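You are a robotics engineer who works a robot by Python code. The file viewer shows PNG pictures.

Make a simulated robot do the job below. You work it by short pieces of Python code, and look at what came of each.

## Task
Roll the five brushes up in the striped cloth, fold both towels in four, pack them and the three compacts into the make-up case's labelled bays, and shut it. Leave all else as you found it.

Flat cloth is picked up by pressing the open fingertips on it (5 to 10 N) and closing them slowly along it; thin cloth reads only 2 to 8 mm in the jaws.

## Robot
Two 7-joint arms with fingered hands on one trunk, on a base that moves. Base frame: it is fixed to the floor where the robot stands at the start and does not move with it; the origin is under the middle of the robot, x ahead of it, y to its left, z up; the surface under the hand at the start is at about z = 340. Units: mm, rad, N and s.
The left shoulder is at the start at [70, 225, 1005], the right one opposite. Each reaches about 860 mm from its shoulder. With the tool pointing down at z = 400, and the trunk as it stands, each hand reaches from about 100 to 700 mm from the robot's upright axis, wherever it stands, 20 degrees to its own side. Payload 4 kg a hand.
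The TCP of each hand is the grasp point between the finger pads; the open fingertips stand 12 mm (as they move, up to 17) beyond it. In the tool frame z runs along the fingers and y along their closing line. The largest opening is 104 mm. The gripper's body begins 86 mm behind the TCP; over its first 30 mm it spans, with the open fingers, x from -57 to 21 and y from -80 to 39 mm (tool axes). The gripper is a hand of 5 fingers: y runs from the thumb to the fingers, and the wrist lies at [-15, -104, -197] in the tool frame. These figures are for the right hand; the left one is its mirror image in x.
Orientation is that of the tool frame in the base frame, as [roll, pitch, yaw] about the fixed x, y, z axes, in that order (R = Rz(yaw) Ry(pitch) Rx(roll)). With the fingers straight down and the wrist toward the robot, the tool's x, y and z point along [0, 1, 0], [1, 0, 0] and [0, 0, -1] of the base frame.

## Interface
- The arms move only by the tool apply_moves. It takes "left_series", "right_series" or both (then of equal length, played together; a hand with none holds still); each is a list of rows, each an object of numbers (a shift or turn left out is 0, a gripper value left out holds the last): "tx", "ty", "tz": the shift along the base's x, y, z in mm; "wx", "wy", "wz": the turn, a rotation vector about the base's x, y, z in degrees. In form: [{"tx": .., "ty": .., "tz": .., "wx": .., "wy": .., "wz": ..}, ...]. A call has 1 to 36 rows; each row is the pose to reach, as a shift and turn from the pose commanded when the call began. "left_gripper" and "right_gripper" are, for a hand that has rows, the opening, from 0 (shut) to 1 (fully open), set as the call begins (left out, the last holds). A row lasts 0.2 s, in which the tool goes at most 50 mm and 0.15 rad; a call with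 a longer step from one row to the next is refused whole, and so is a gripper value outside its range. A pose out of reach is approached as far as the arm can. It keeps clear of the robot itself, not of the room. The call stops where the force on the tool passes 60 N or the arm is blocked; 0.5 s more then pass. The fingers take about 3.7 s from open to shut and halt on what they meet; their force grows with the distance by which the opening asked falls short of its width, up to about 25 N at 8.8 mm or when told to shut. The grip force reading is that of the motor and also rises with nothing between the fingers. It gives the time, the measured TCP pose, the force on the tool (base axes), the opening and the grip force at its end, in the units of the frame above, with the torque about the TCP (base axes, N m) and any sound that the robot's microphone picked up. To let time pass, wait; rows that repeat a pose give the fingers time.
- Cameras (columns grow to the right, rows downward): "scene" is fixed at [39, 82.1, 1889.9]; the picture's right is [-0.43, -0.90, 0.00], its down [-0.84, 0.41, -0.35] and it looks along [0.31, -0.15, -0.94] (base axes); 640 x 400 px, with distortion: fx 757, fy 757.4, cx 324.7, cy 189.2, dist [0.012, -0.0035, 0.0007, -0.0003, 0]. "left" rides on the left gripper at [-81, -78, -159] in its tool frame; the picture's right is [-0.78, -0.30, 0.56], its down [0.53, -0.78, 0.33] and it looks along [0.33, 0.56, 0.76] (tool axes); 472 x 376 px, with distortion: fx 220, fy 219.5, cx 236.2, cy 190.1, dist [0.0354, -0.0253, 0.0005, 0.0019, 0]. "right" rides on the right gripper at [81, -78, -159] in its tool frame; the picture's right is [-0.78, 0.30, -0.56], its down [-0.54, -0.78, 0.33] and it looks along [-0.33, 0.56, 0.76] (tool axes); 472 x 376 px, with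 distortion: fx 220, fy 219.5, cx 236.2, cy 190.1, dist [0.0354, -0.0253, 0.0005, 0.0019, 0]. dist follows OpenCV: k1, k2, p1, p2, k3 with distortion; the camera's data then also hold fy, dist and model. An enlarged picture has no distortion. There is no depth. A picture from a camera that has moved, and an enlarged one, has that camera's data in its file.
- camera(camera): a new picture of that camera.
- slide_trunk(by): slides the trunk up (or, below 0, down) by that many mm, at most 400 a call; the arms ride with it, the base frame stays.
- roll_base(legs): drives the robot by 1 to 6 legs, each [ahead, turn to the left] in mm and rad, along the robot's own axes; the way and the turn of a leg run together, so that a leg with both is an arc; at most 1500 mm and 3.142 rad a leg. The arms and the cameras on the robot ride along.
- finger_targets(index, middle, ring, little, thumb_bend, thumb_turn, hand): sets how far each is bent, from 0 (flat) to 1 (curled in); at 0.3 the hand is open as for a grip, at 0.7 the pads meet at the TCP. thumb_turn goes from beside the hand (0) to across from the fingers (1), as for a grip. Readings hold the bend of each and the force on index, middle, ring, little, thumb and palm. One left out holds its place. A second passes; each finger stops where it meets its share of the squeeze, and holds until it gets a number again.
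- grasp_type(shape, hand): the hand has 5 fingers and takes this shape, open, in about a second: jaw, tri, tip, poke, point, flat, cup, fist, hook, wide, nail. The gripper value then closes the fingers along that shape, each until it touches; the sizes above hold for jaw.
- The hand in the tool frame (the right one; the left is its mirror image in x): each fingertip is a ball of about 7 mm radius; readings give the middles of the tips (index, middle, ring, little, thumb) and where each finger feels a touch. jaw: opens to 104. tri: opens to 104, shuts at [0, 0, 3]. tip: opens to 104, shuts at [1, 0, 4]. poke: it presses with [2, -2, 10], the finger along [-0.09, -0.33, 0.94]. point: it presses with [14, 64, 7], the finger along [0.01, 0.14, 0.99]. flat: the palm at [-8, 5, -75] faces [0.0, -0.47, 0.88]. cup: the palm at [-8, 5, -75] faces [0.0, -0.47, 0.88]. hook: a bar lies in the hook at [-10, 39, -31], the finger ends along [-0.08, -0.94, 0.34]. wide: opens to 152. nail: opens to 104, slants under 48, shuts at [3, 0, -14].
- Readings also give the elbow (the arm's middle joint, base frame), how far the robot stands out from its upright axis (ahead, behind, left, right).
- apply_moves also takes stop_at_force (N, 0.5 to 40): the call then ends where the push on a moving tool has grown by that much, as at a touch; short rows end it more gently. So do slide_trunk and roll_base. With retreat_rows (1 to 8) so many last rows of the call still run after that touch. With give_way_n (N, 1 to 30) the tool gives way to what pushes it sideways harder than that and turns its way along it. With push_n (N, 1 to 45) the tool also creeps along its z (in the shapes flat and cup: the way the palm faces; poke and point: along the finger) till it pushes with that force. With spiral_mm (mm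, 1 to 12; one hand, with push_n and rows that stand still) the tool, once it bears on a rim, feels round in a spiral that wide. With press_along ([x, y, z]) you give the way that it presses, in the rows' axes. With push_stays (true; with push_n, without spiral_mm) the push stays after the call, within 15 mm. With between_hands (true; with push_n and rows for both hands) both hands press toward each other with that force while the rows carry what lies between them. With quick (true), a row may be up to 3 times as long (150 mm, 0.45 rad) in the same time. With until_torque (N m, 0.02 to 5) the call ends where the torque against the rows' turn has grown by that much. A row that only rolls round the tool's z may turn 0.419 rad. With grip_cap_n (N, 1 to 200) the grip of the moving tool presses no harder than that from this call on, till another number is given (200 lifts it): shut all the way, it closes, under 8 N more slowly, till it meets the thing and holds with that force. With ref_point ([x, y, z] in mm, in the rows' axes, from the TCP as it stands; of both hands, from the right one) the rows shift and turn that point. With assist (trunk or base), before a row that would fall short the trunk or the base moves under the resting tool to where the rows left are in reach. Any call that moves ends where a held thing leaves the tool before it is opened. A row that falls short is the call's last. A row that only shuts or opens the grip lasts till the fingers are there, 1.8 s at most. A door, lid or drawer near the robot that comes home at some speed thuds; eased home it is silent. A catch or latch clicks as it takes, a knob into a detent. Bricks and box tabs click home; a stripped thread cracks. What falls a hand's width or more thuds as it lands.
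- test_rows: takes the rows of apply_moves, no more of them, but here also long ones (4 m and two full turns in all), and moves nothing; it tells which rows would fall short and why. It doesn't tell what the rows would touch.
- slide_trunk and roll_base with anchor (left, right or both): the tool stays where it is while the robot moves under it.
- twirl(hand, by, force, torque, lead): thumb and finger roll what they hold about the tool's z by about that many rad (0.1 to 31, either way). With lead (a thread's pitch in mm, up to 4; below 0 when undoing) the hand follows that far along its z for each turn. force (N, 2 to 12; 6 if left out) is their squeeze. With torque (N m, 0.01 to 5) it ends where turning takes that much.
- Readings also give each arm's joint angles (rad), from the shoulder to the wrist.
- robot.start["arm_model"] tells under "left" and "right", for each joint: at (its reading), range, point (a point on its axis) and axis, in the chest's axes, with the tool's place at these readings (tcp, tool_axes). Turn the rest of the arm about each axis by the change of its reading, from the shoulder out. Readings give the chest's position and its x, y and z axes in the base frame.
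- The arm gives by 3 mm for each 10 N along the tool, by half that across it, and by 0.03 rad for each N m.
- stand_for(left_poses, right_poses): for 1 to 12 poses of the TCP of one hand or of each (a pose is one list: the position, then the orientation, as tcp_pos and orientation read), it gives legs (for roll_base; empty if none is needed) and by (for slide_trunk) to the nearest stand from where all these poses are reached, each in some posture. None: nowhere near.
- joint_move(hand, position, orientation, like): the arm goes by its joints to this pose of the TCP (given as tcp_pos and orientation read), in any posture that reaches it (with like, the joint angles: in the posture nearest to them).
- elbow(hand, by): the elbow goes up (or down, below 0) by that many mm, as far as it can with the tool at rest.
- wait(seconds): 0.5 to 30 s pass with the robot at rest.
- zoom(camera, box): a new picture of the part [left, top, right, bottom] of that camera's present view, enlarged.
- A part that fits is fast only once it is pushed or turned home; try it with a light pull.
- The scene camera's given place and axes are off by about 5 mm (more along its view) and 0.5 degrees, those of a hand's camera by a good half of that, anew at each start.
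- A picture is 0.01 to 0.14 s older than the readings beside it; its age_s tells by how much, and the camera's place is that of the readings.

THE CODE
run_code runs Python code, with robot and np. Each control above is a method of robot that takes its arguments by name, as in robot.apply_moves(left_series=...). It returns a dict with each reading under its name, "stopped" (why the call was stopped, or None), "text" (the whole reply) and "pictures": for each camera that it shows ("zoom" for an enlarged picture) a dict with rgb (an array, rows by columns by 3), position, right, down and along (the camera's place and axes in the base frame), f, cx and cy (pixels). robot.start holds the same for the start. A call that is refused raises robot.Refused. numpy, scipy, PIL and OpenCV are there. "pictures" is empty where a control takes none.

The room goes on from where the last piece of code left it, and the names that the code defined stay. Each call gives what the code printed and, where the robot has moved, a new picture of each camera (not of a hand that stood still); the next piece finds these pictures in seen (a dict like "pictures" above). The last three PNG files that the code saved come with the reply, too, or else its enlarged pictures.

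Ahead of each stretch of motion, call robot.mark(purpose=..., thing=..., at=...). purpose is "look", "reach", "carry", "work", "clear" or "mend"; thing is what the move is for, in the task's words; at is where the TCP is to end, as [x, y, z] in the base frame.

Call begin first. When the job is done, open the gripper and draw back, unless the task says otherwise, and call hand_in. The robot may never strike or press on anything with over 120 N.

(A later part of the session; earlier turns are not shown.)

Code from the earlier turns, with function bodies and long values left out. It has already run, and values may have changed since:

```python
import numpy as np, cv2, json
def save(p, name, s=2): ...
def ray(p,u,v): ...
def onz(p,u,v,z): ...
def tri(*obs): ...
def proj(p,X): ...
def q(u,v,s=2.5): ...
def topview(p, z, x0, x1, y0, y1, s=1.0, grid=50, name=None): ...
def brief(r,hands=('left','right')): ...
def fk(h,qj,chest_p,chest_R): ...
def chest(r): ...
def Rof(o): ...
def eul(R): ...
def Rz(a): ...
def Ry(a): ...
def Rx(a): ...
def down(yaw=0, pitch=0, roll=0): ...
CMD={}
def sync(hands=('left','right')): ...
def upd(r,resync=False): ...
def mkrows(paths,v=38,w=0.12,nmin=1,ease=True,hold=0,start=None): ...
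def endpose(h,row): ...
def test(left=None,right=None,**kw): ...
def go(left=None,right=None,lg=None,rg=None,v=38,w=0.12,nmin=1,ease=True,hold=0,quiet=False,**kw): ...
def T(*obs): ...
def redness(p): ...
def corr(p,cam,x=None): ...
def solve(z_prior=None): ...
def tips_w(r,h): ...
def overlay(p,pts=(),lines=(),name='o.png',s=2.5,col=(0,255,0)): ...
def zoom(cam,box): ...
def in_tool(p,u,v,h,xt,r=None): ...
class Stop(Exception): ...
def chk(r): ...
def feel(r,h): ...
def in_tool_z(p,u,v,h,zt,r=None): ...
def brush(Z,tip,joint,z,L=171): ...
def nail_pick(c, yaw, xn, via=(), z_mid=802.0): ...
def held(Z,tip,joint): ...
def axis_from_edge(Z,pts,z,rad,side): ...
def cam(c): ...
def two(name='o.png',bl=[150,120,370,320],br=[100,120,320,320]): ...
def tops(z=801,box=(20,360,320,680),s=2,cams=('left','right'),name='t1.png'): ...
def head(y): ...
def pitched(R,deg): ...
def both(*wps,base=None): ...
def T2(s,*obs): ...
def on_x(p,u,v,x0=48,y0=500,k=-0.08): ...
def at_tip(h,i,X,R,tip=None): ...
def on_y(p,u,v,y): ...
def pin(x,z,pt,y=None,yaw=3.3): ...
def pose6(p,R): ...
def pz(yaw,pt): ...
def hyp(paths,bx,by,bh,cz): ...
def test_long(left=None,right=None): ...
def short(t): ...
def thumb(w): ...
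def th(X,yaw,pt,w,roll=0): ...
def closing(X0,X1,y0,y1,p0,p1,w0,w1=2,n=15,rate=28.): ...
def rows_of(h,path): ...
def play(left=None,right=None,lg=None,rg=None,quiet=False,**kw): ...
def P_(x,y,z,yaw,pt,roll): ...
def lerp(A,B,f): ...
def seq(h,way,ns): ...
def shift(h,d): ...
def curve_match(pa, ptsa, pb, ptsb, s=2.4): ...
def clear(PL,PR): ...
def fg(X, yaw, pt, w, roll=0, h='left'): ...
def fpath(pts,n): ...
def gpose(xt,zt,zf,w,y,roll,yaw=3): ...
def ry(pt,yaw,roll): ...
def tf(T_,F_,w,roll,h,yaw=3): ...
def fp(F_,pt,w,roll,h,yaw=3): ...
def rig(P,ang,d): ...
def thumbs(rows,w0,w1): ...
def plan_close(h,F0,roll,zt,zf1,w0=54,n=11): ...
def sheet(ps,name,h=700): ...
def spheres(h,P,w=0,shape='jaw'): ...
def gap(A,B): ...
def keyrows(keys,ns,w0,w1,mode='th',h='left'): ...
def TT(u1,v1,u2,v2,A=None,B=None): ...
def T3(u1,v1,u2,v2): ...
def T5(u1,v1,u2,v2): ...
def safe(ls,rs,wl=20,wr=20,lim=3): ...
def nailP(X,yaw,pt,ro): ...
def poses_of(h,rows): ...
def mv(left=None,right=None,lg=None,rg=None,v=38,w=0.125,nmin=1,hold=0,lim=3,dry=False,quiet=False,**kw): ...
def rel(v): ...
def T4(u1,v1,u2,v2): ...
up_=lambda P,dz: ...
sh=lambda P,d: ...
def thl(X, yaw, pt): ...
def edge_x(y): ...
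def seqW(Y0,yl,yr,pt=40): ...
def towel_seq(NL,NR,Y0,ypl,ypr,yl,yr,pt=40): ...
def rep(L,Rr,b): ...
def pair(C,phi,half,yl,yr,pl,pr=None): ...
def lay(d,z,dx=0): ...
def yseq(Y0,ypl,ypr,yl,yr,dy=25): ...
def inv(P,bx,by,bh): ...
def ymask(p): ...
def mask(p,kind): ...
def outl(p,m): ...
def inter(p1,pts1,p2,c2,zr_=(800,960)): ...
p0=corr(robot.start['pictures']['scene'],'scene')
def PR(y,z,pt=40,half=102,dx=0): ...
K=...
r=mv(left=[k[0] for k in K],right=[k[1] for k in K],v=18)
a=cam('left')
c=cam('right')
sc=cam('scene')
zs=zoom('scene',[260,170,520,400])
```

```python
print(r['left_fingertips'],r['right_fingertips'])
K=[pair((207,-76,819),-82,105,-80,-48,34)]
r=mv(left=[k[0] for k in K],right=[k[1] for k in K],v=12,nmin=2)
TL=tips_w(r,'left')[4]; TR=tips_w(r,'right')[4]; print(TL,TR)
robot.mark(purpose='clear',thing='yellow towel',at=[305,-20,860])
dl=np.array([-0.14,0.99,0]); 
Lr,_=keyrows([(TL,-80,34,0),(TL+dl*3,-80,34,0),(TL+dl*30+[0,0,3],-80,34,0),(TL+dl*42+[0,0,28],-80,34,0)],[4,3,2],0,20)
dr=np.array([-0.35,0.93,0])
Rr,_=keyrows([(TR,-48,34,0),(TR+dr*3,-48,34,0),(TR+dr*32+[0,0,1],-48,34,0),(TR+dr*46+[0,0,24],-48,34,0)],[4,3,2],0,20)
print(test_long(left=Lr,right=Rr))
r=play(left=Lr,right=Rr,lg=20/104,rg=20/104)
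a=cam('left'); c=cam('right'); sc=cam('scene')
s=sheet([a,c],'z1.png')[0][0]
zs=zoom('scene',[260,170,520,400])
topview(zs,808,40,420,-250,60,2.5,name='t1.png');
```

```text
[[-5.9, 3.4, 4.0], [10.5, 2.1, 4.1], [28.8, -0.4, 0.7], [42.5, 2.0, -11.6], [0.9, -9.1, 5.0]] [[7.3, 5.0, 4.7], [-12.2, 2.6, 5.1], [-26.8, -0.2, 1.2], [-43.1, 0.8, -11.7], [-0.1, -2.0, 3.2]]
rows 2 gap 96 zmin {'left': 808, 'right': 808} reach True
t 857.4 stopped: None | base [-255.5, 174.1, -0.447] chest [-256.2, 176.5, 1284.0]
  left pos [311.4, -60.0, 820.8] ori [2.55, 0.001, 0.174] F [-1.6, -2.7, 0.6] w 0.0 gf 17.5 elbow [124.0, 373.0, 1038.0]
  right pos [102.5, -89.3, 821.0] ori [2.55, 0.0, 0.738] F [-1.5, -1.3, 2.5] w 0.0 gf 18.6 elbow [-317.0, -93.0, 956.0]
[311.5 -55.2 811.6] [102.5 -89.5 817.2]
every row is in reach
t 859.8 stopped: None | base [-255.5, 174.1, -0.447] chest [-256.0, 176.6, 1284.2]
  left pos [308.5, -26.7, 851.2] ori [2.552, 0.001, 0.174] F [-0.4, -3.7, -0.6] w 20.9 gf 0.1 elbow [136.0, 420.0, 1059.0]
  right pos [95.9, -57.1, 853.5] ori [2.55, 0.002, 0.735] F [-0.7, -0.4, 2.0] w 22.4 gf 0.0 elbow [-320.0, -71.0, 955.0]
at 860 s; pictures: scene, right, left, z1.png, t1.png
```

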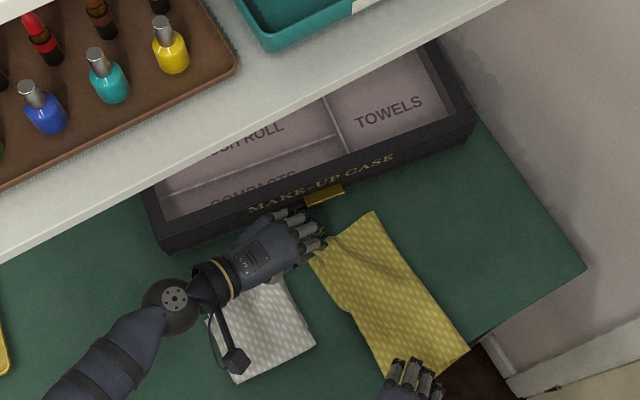

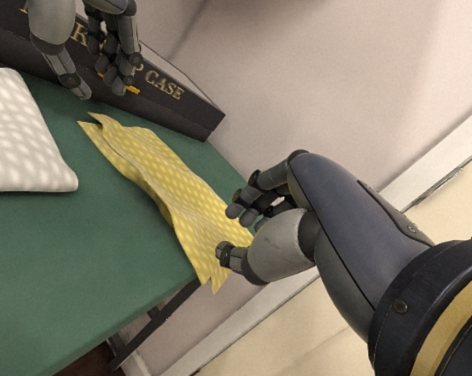

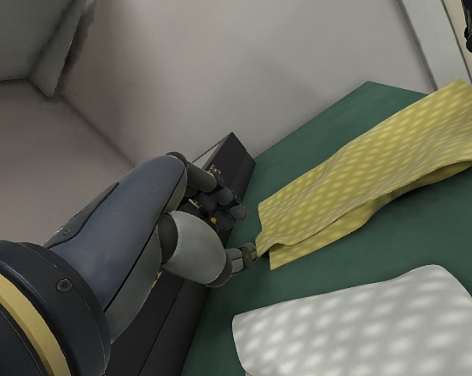

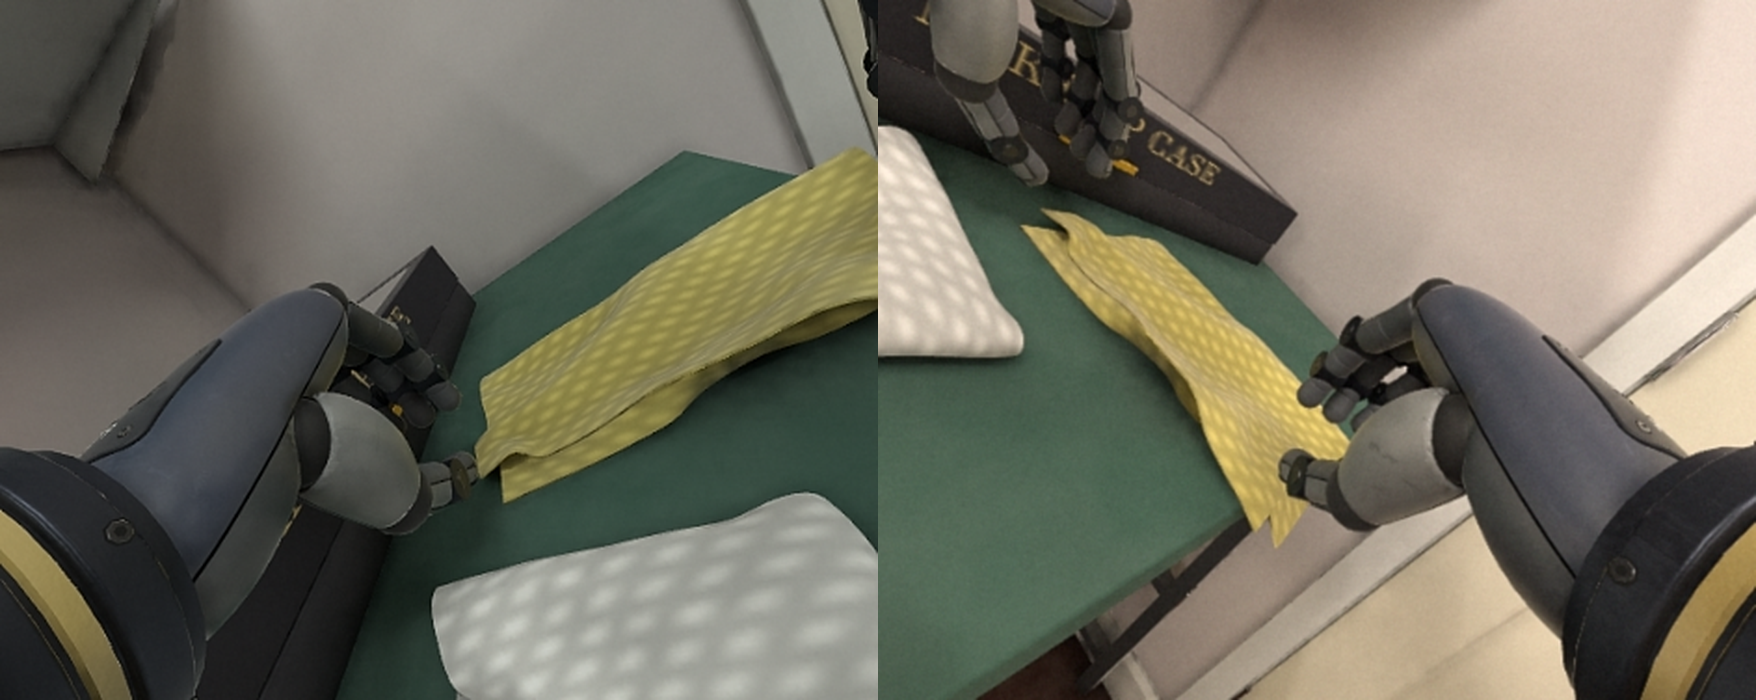

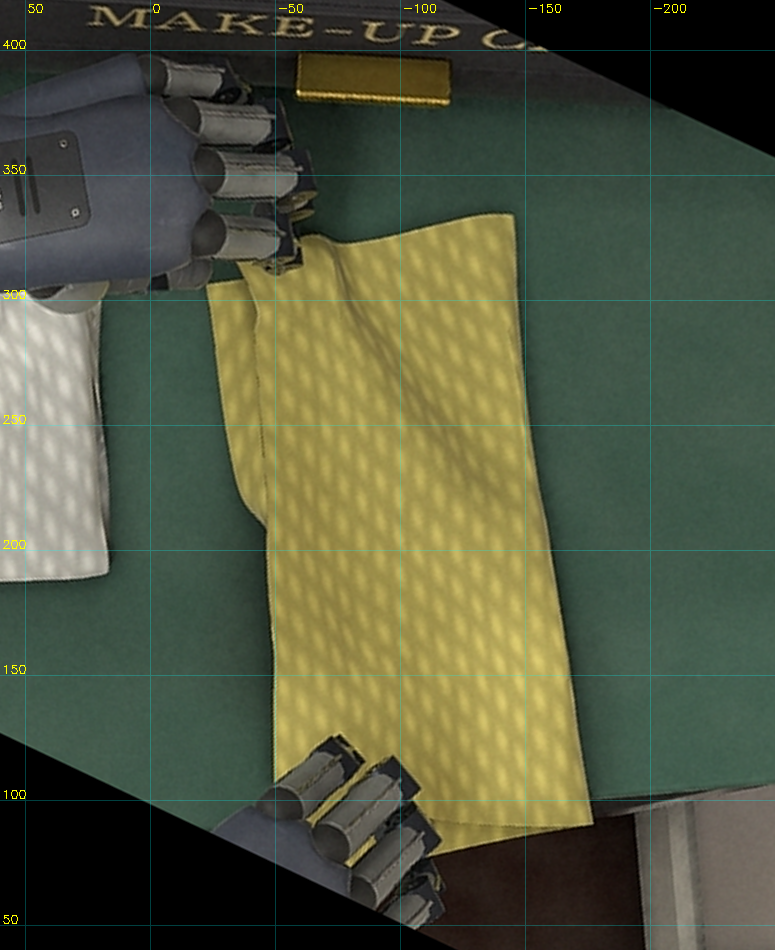

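```python
robot.mark(purpose='reach',thing='yellow towel',at=[75,-116,800])
Rp=[P_(70,-66,866,-36,38,0),th((36,-108,815),-4,46,48),th((52,-119,777),6,50,50)]
Lp=[P_(300,10,890,-76,36,0),P_(285,90,925,-68,40,0),P_(275,130,930,-65,40,0)]
mv(left=Lp,right=Rp,rg=50/104,dry=True)
r=mv(left=Lp,right=Rp,rg=50/104,v=30)
a=cam('left'); c=cam('right'); sc=cam('scene')
s=sheet([a,c],'z1.png')[0][0]
zs=zoom('scene',[260,170,520,400])
topview(zs,805,40,420,-250,60,2.5,name='t1.png');
```

```text
rows 10 gap 116 zmin {'left': 845, 'right': 770} reach True
rows 10 gap 116 zmin {'left': 845, 'right': 770} reach True
t 862.2 stopped: None | base [-255.4, 174.1, -0.447] chest [-256.2, 176.4, 1284.4]
  left pos [275.7, 129.8, 929.6] ori [2.447, -0.003, 0.437] F [-0.5, -5.7, 0.1] w 20.9 gf 0.0 elbow [46.0, 580.0, 1096.0]
  right pos [71.3, -116.9, 803.8] ori [2.267, 0.001, 1.676] F [-2.8, -1.2, 2.2] w 50.4 gf 0.1 elbow [-355.0, -274.0, 1044.0]
at 862 s; pictures: scene, right, left, z1.png, t1.png
```

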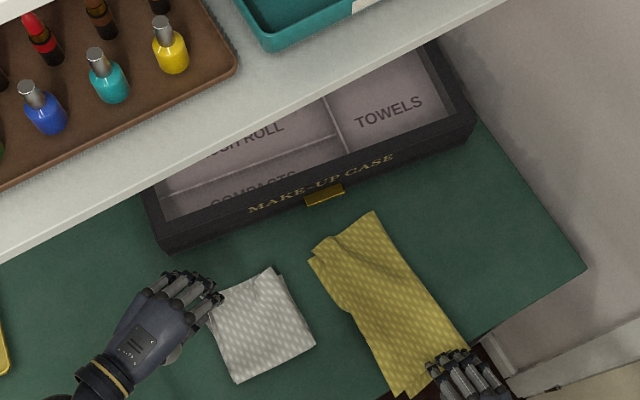

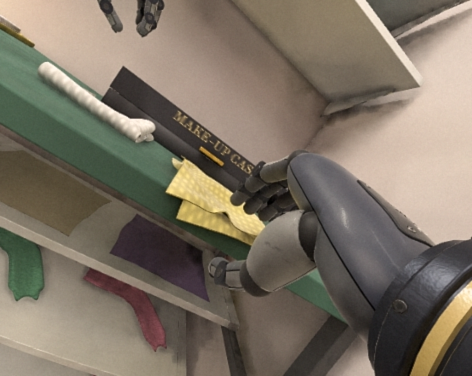

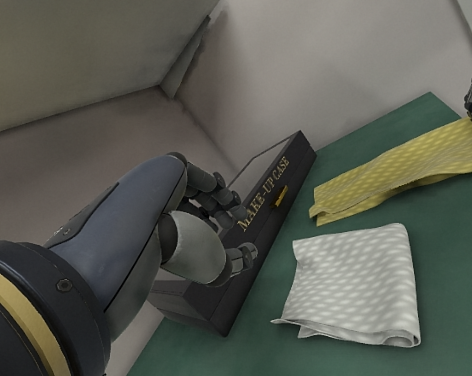

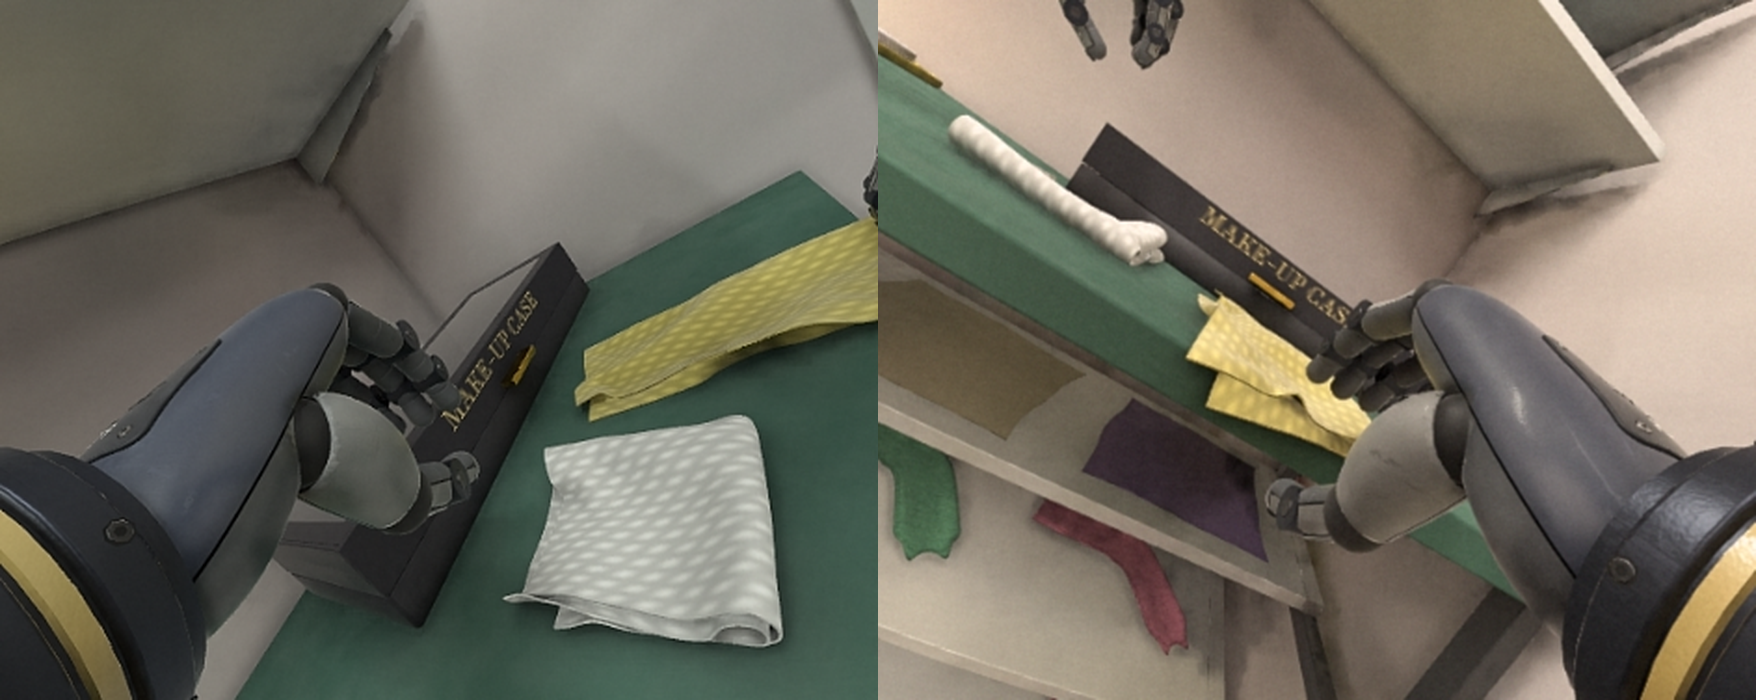

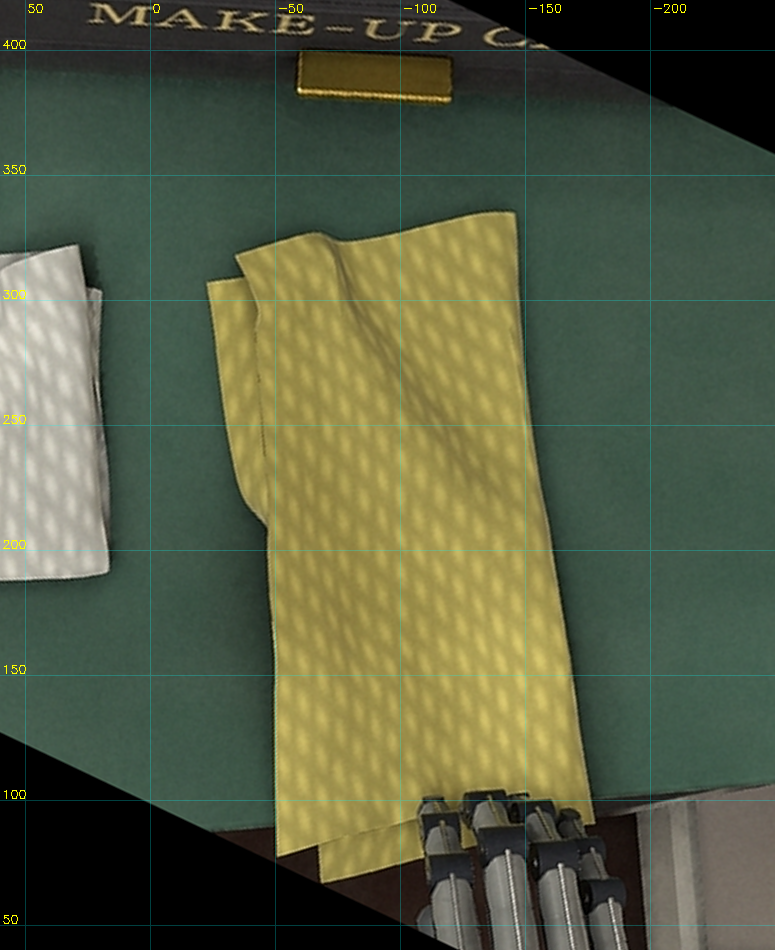

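```python
robot.mark(purpose='reach',thing='yellow towel',at=[113,-111,816])
T0=tips_w(r,'right')[4]; print(T0)
Rr,ws=keyrows([((52,-119,777),6,50,0),((83,-115,783),6,50,0),((86,-114,809),6,49,0),((111,-111.5,809),6,48,0),((111,-111.5,809),6,48,0)],[2,2,3,4],50.4,0)
print(np.round(ws,1)); print(test_long(right=Rr))
r=play(right=Rr,rg=0,grip_cap_n=18)
feel(r,'right'); print(tips_w(r,'right').round(1))
a=cam('left'); zr=zoom('right',[150,150,320,290]); zl=zoom('left',[330,70,472,190])
sheet([zr,zl],'z1.png',h=600)
zs=zoom('scene',[260,170,520,400])
topview(zs,805,40,420,-250,60,2.5,name='t1.png');
```

```text
[  52.5 -119.4  776.1]
[44.8 39.2 33.6 28.  22.4 16.8 11.2  5.6  0.   0.   0. ]
every row is in reach
t 864.8 stopped: None | base [-255.5, 174.1, -0.447] chest [-262.8, 177.6, 1284.5]
  right pos [100.1, -109.6, 822.1] ori [2.32, 0.001, 1.676] F [-31.1, -0.4, 19.4] w 0.0 gf 6.3 elbow [-345.0, -270.0, 1038.0]
  forces [0.0, 0.0, 0.0, 0.1, 33.3, 0.0] touch [None, None, None, None, [-6.1, -18.8, 12.8]] w 0.0 gf 6.3
[[ 103.8 -103.   819.7]
 [ 105.8 -120.7  819.8]
 [ 103.8 -136.6  821.5]
 [  97.1 -153.1  831.5]
 [  94.1 -111.9  807.1]]
at 865 s; pictures: scene, right, left, z1.png, t1.png
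```

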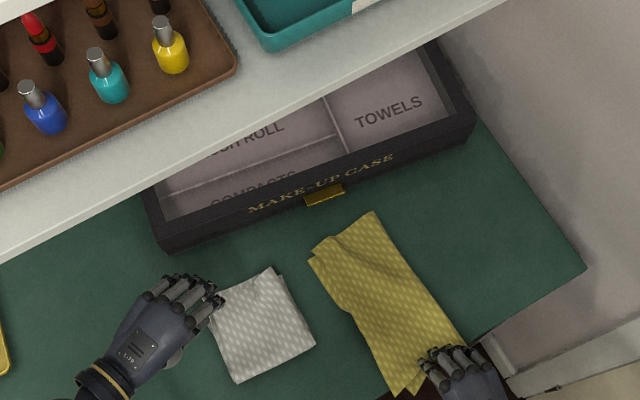

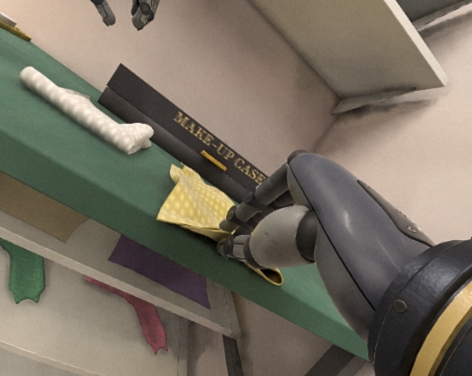

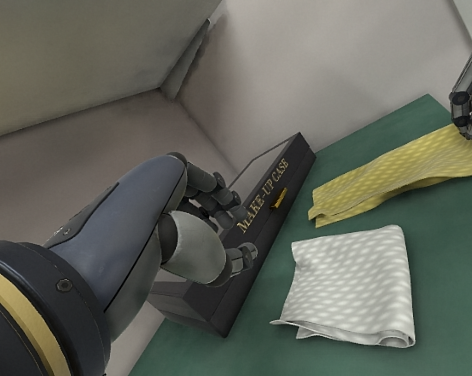

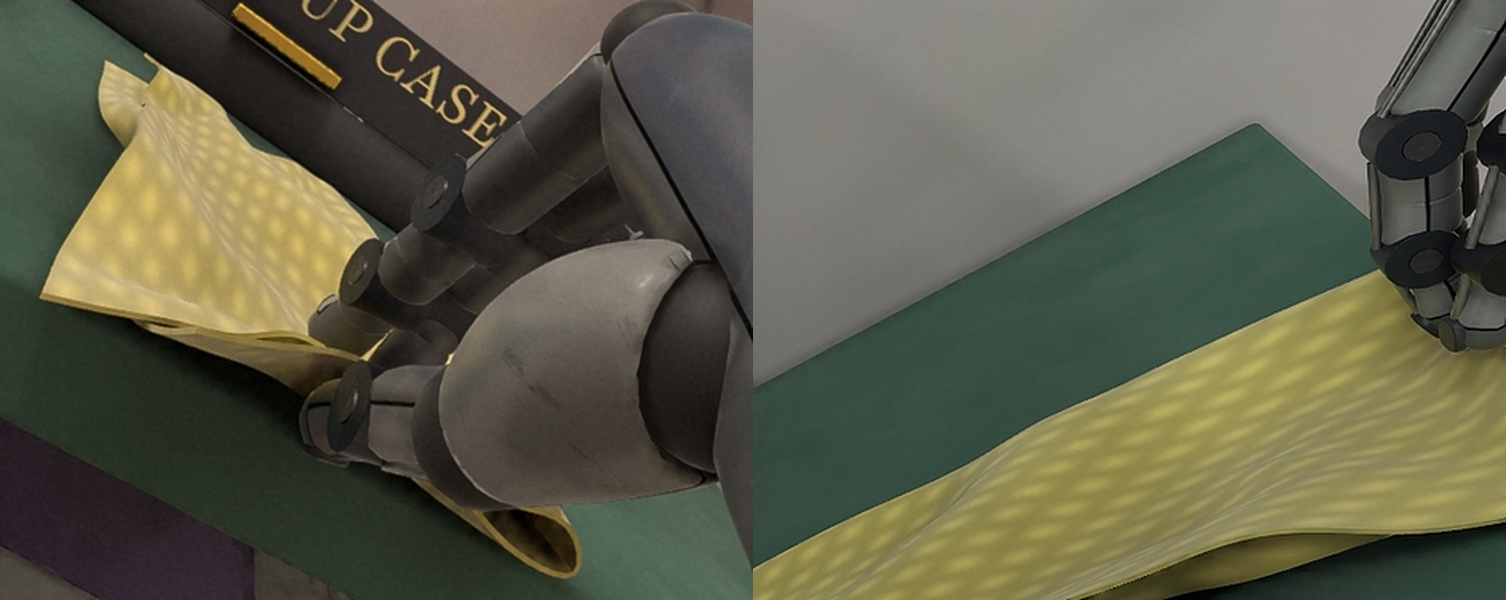

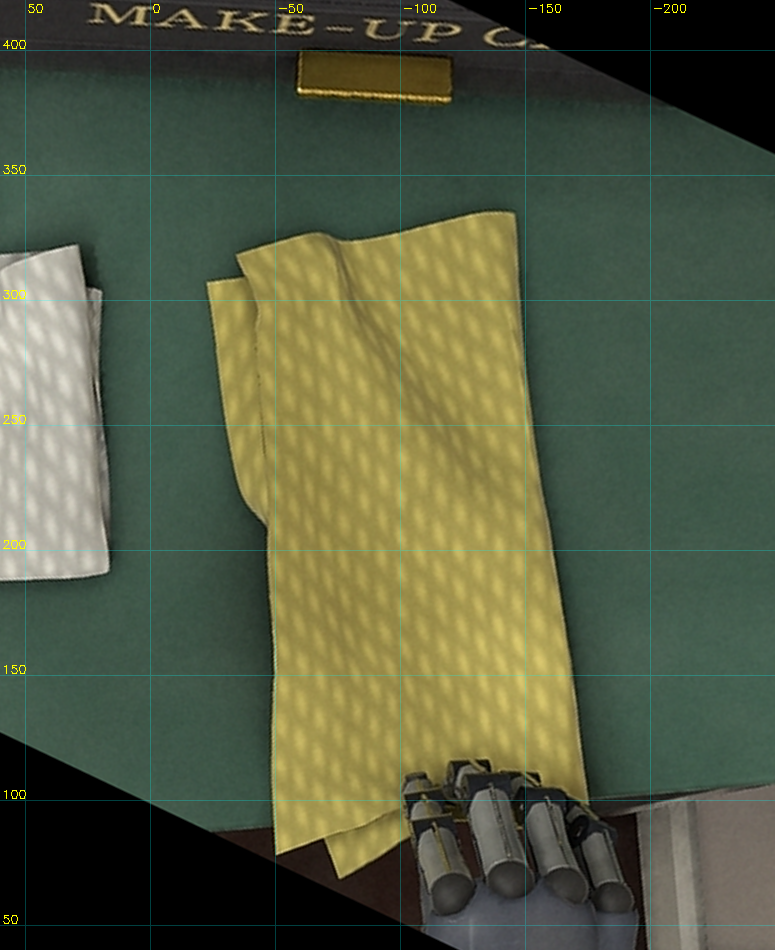

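```python
robot.mark(purpose='mend',thing='yellow towel',at=[96,-112,824])
CMD['right']=Rr[-1]
R2,ws=keyrows([((111,-111.5,809),6,48,0),((94,-113,810),6,48,0),((91,-113,813),6,48,0)],[1,2],0,14)
r=play(right=R2,rg=14/104)
feel(r,'right'); print(tips_w(r,'right').round(1), R2[-1][0])
zr=zoom('right',[150,150,320,290]); zs=zoom('scene',[370,310,490,400])
sheet([zr,zs],'z1.png',h=600)
```

```text
t 865.9 stopped: None | base [-255.3, 174.0, -0.447] chest [-255.7, 176.4, 1284.4]
  right pos [100.1, -112.4, 825.9] ori [2.302, 0.002, 1.675] F [-2.5, -1.6, -1.8] w 15.0 gf 0.1 elbow [-348.0, -274.0, 1042.0]
  forces [0.0, 0.0, 0.0, 0.0, 0.0, 0.0] touch None w 15.0 gf 0.1
[[ 111.6 -105.9  833.8]
 [ 112.5 -121.6  833.6]
 [ 113.  -138.6  837.6]
 [ 106.4 -154.2  845.4]
 [  93.2 -113.7  812.3]] [  98.6 -112.2  826. ]
at 866 s; pictures: scene, right, left, z1.png
```

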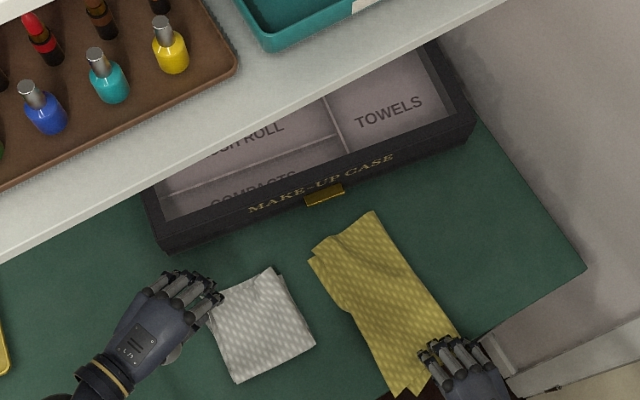

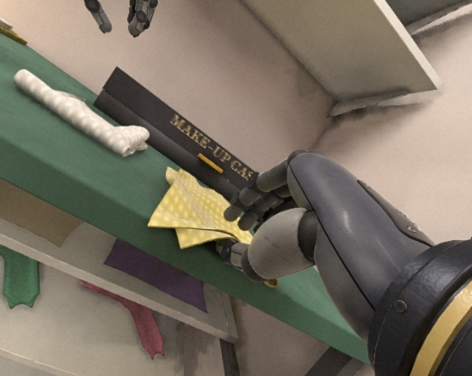

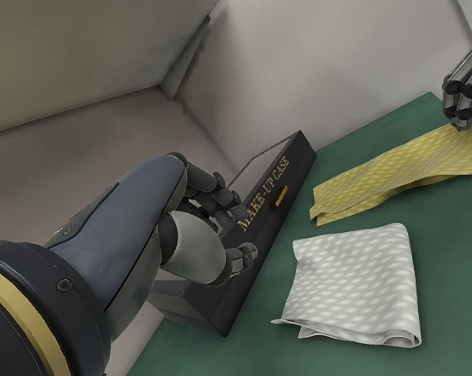

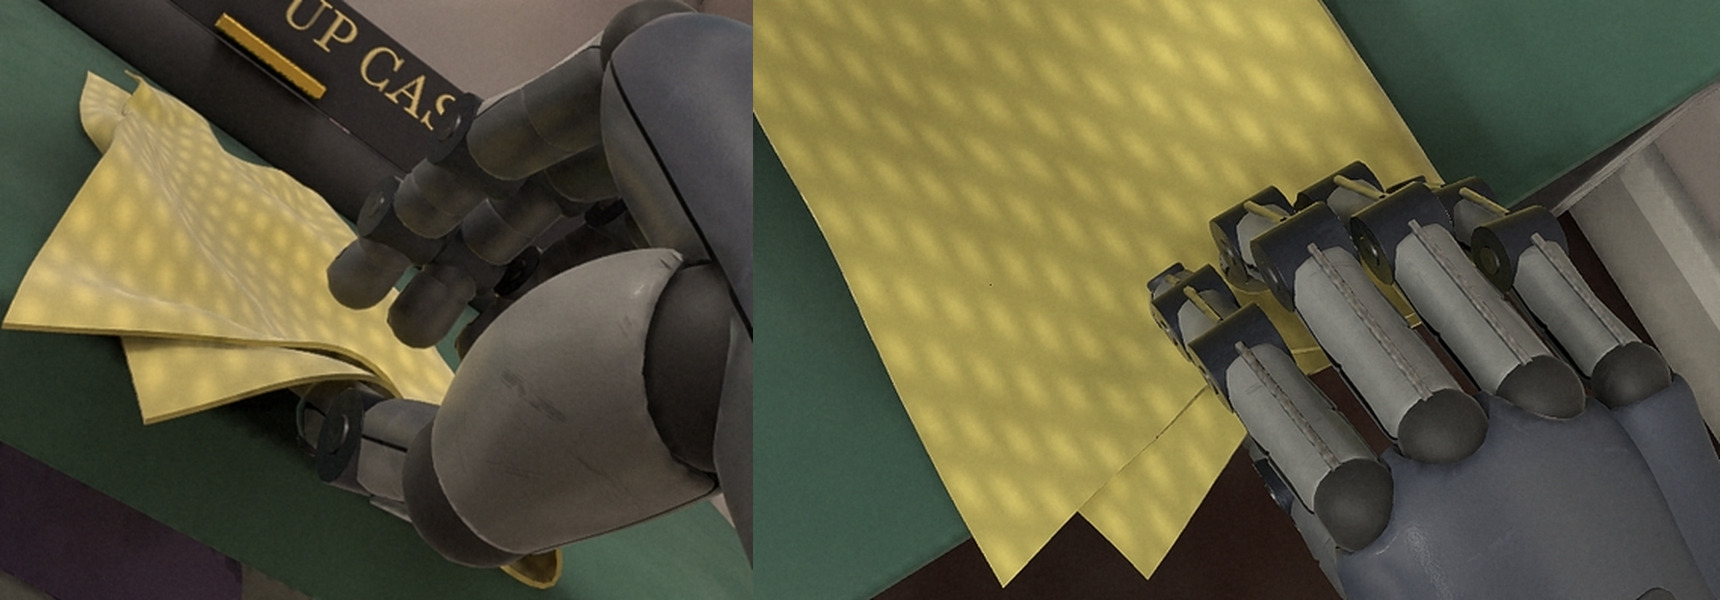

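```python
robot.mark(purpose='reach',thing='yellow towel',at=[123,-110,824])
R2,ws=keyrows([((91,-113,813),6,48,0),((103,-112,812),6,46,0),((117,-110.5,810.5),6,44,0)],[2,2],14,14)
r=play(right=R2,stop_at_force=8)
feel(r,'right'); print(tips_w(r,'right').round(1), R2[-1][0])
zr=zoom('right',[150,150,320,290]); zs=zoom('scene',[370,310,490,400])
sheet([zr,zs],'z1.png',h=600)
```

```text
t 867.4 stopped: None | base [-255.5, 174.1, -0.447] chest [-256.0, 176.5, 1284.4]
  right pos [126.1, -109.6, 822.5] ori [2.374, 0.003, 1.677] F [-3.9, -1.8, 3.2] w 14.7 gf 0.1 elbow [-335.0, -265.0, 1031.0]
  forces [0.1, 0.0, 0.0, 0.1, 0.0, 0.0] touch None w 14.7 gf 0.1
[[ 138.1 -103.   829.5]
 [ 139.  -118.8  829.4]
 [ 139.8 -135.7  833.5]
 [ 133.9 -151.3  841.8]
 [ 116.8 -111.4  809.9]] [ 125.5 -109.6  822.9]
at 868 s; pictures: scene, right, z1.png
```

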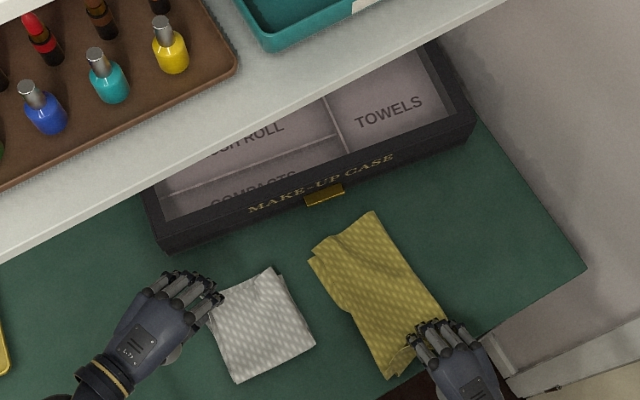

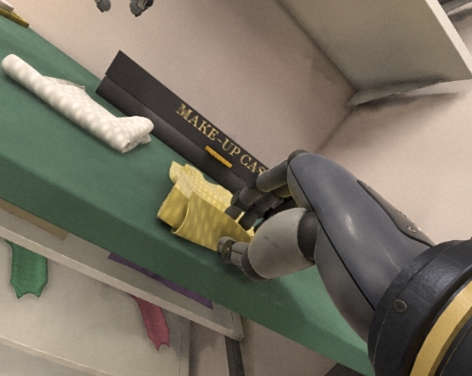

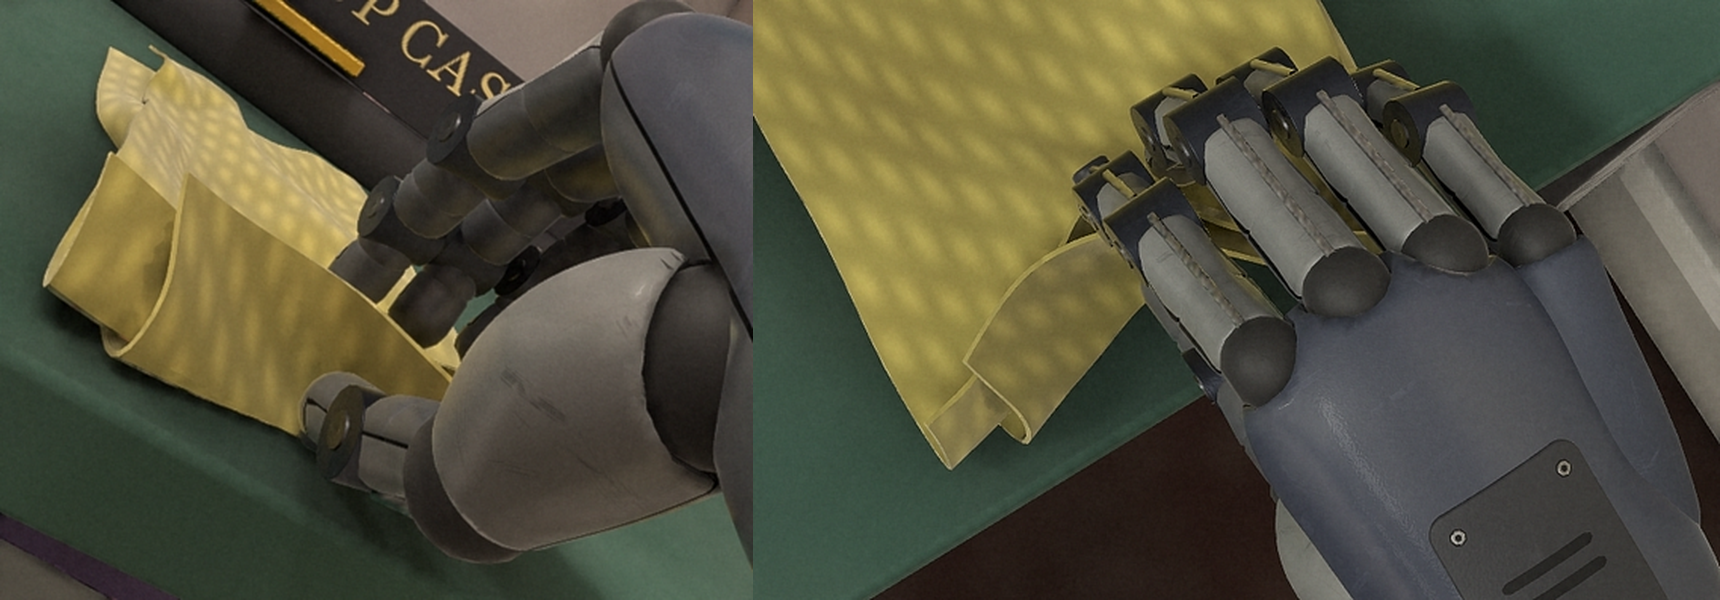

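```python
sz=600/376
print(tri((zr,*q(110,153,sz)),(zs,*q(930-753,425,600/zs['rgb'].shape[0]))),tri((zr,*q(188,175,sz)),(zs,*q(965-753,362,600/zs['rgb'].shape[0]))))
R2,ws=keyrows([((117,-110.5,810.5),6,44,0),((117,-110.5,810.5),6,34,0),((116,-110.5,810),6,12,0)],[2,3],14,28)
print(test_long(right=R2))
r=play(right=R2,rg=28/104)
feel(r,'right'); print(tips_w(r,'right').round(1), R2[-1][0])
zr=zoom('right',[150,150,320,290]); zl=zoom('left',[350,60,472,190])
sheet([zr,zl],'z1.png',h=600)
```

```text
(array([111.2, -47.5, 829.7]), [1.2, 1.2]) (array([119.4, -60.2, 831.7]), [0.5, 0.5])
every row is in reach
t 869.5 stopped: None | base [-255.5, 174.1, -0.447] chest [-255.6, 176.7, 1284.4]
  right pos [137.2, -109.0, 816.9] ori [2.932, 0.003, 1.673] F [-1.1, -0.7, 2.6] w 29.5 gf 0.0 elbow [-227.0, -324.0, 1100.0]
  forces [0.0, 0.1, 0.0, 0.1, 0.0, 0.0] touch None w 29.5 gf 0.0
[[ 157.3 -101.3  817.3]
 [ 159.9 -118.2  818.5]
 [ 161.6 -134.   822.2]
 [ 161.9 -149.   833.6]
 [ 116.4 -111.3  809.9]] [ 136.6 -108.3  817.5]
at 870 s; pictures: scene, right, z1.png
```

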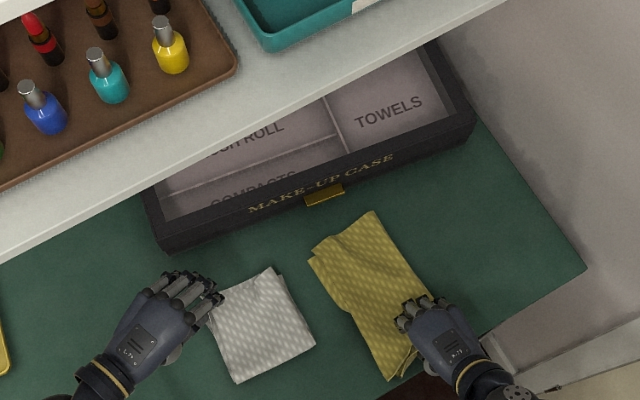

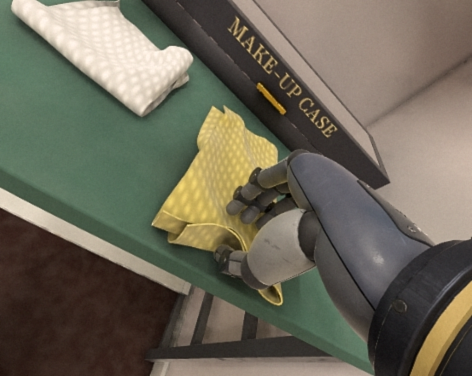

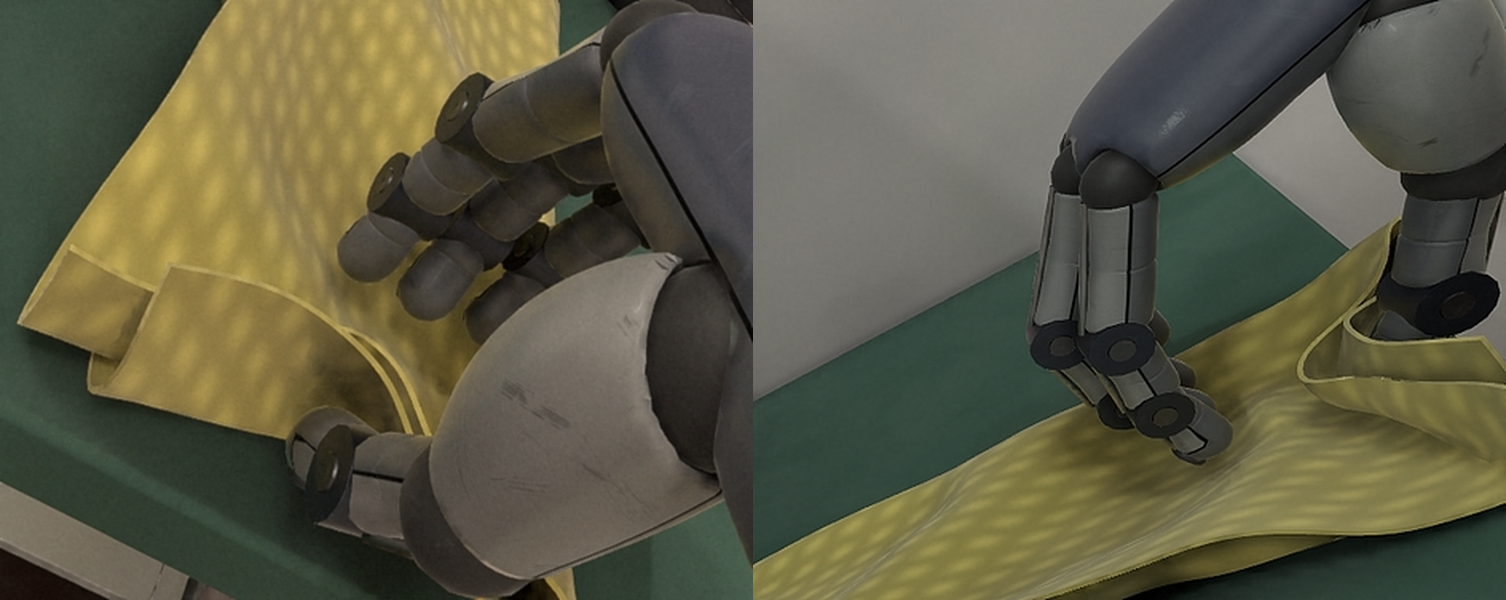

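```python
R2,ws=keyrows([((116,-110.5,810),6,12,0),((118,-110.3,810),6,12,0),((118,-110.3,810),6,12,0)],[5,3],28,0)
r=play(right=R2,rg=0,grip_cap_n=18)
feel(r,'right'); print(tips_w(r,'right').round(1), R2[-1][0])
zr=zoom('right',[150,150,320,290]); zl=zoom('left',[350,60,472,190])
sheet([zr,zl],'z1.png',h=600)
```

```text
t 872.3 stopped: None | base [-255.5, 174.1, -0.447] chest [-256.5, 176.8, 1284.4]
  right pos [125.6, -109.5, 815.9] ori [2.93, 0.002, 1.673] F [-0.1, -0.4, 6.0] w 0.0 gf 17.9 elbow [-237.0, -326.0, 1100.0]
  forces [0.1, 0.0, 0.0, 0.0, 0.0, 0.0] touch None w 0.0 gf 17.9
[[ 128.3 -102.   812.8]
 [ 131.7 -119.2  814.5]
 [ 127.9 -136.4  816. ]
 [ 129.  -151.9  828.9]
 [ 117.7 -111.1  810.4]] [ 125.  -109.6  814.6]
at 872 s; pictures: scene, right, z1.png
```

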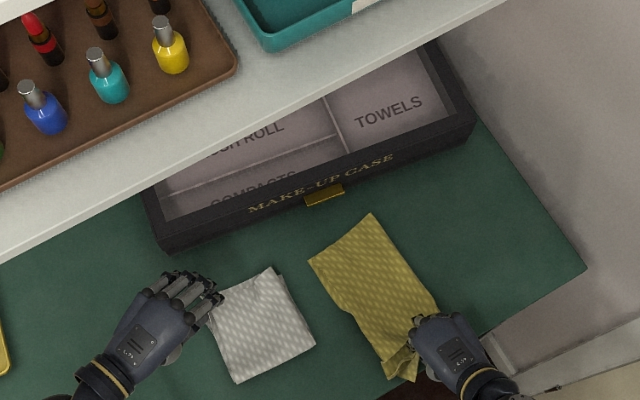

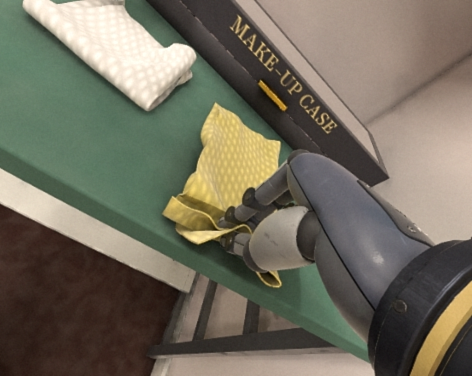

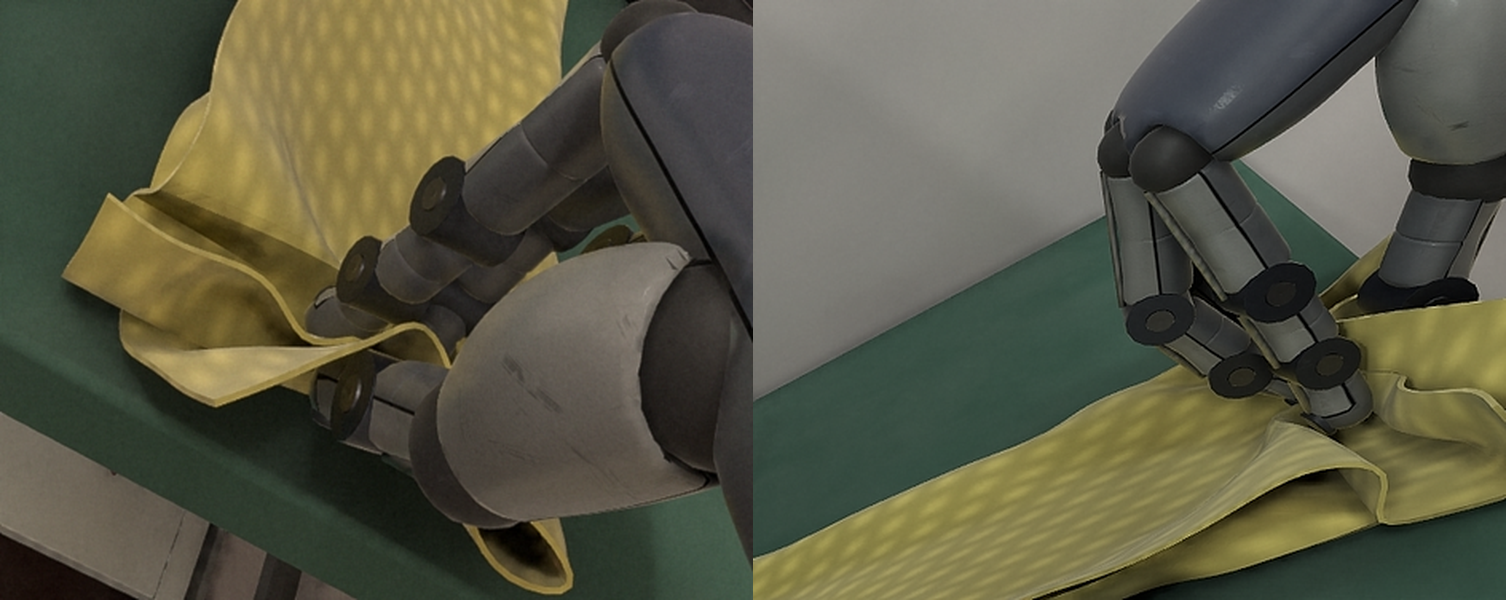

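```python
robot.mark(purpose='work',thing='yellow towel',at=[205,-101,900])
def AR(x,z,pt,dy=0): return thl((x,-110+(x-122)*0.11+dy,z),6,pt)
r=mv(right=[AR(126,846,12),AR(152,884,6),AR(203,902,-4)],v=20)
a=cam('left'); c=cam('right'); s=sheet([a,c],'z1.png')[0][0]
zl=zoom('left',[290,60,472,240]); zs=zoom('scene',[280,190,500,400]); sheet([zl,zs],'z2.png',h=600)
```

```text
rows 9 gap 191 zmin {'right': 813} reach True
t 874.8 stopped: None | base [-255.5, 174.1, -0.447] chest [-255.9, 176.5, 1284.0]
  right pos [203.8, -100.9, 904.6] ori [-3.07, 0.0, 1.675] F [-2.7, -1.1, 0.1] w 0.0 gf 18.5 elbow [-120.0, -317.0, 1174.0]
at 875 s; pictures: scene, right, z1.png, z2.png
```

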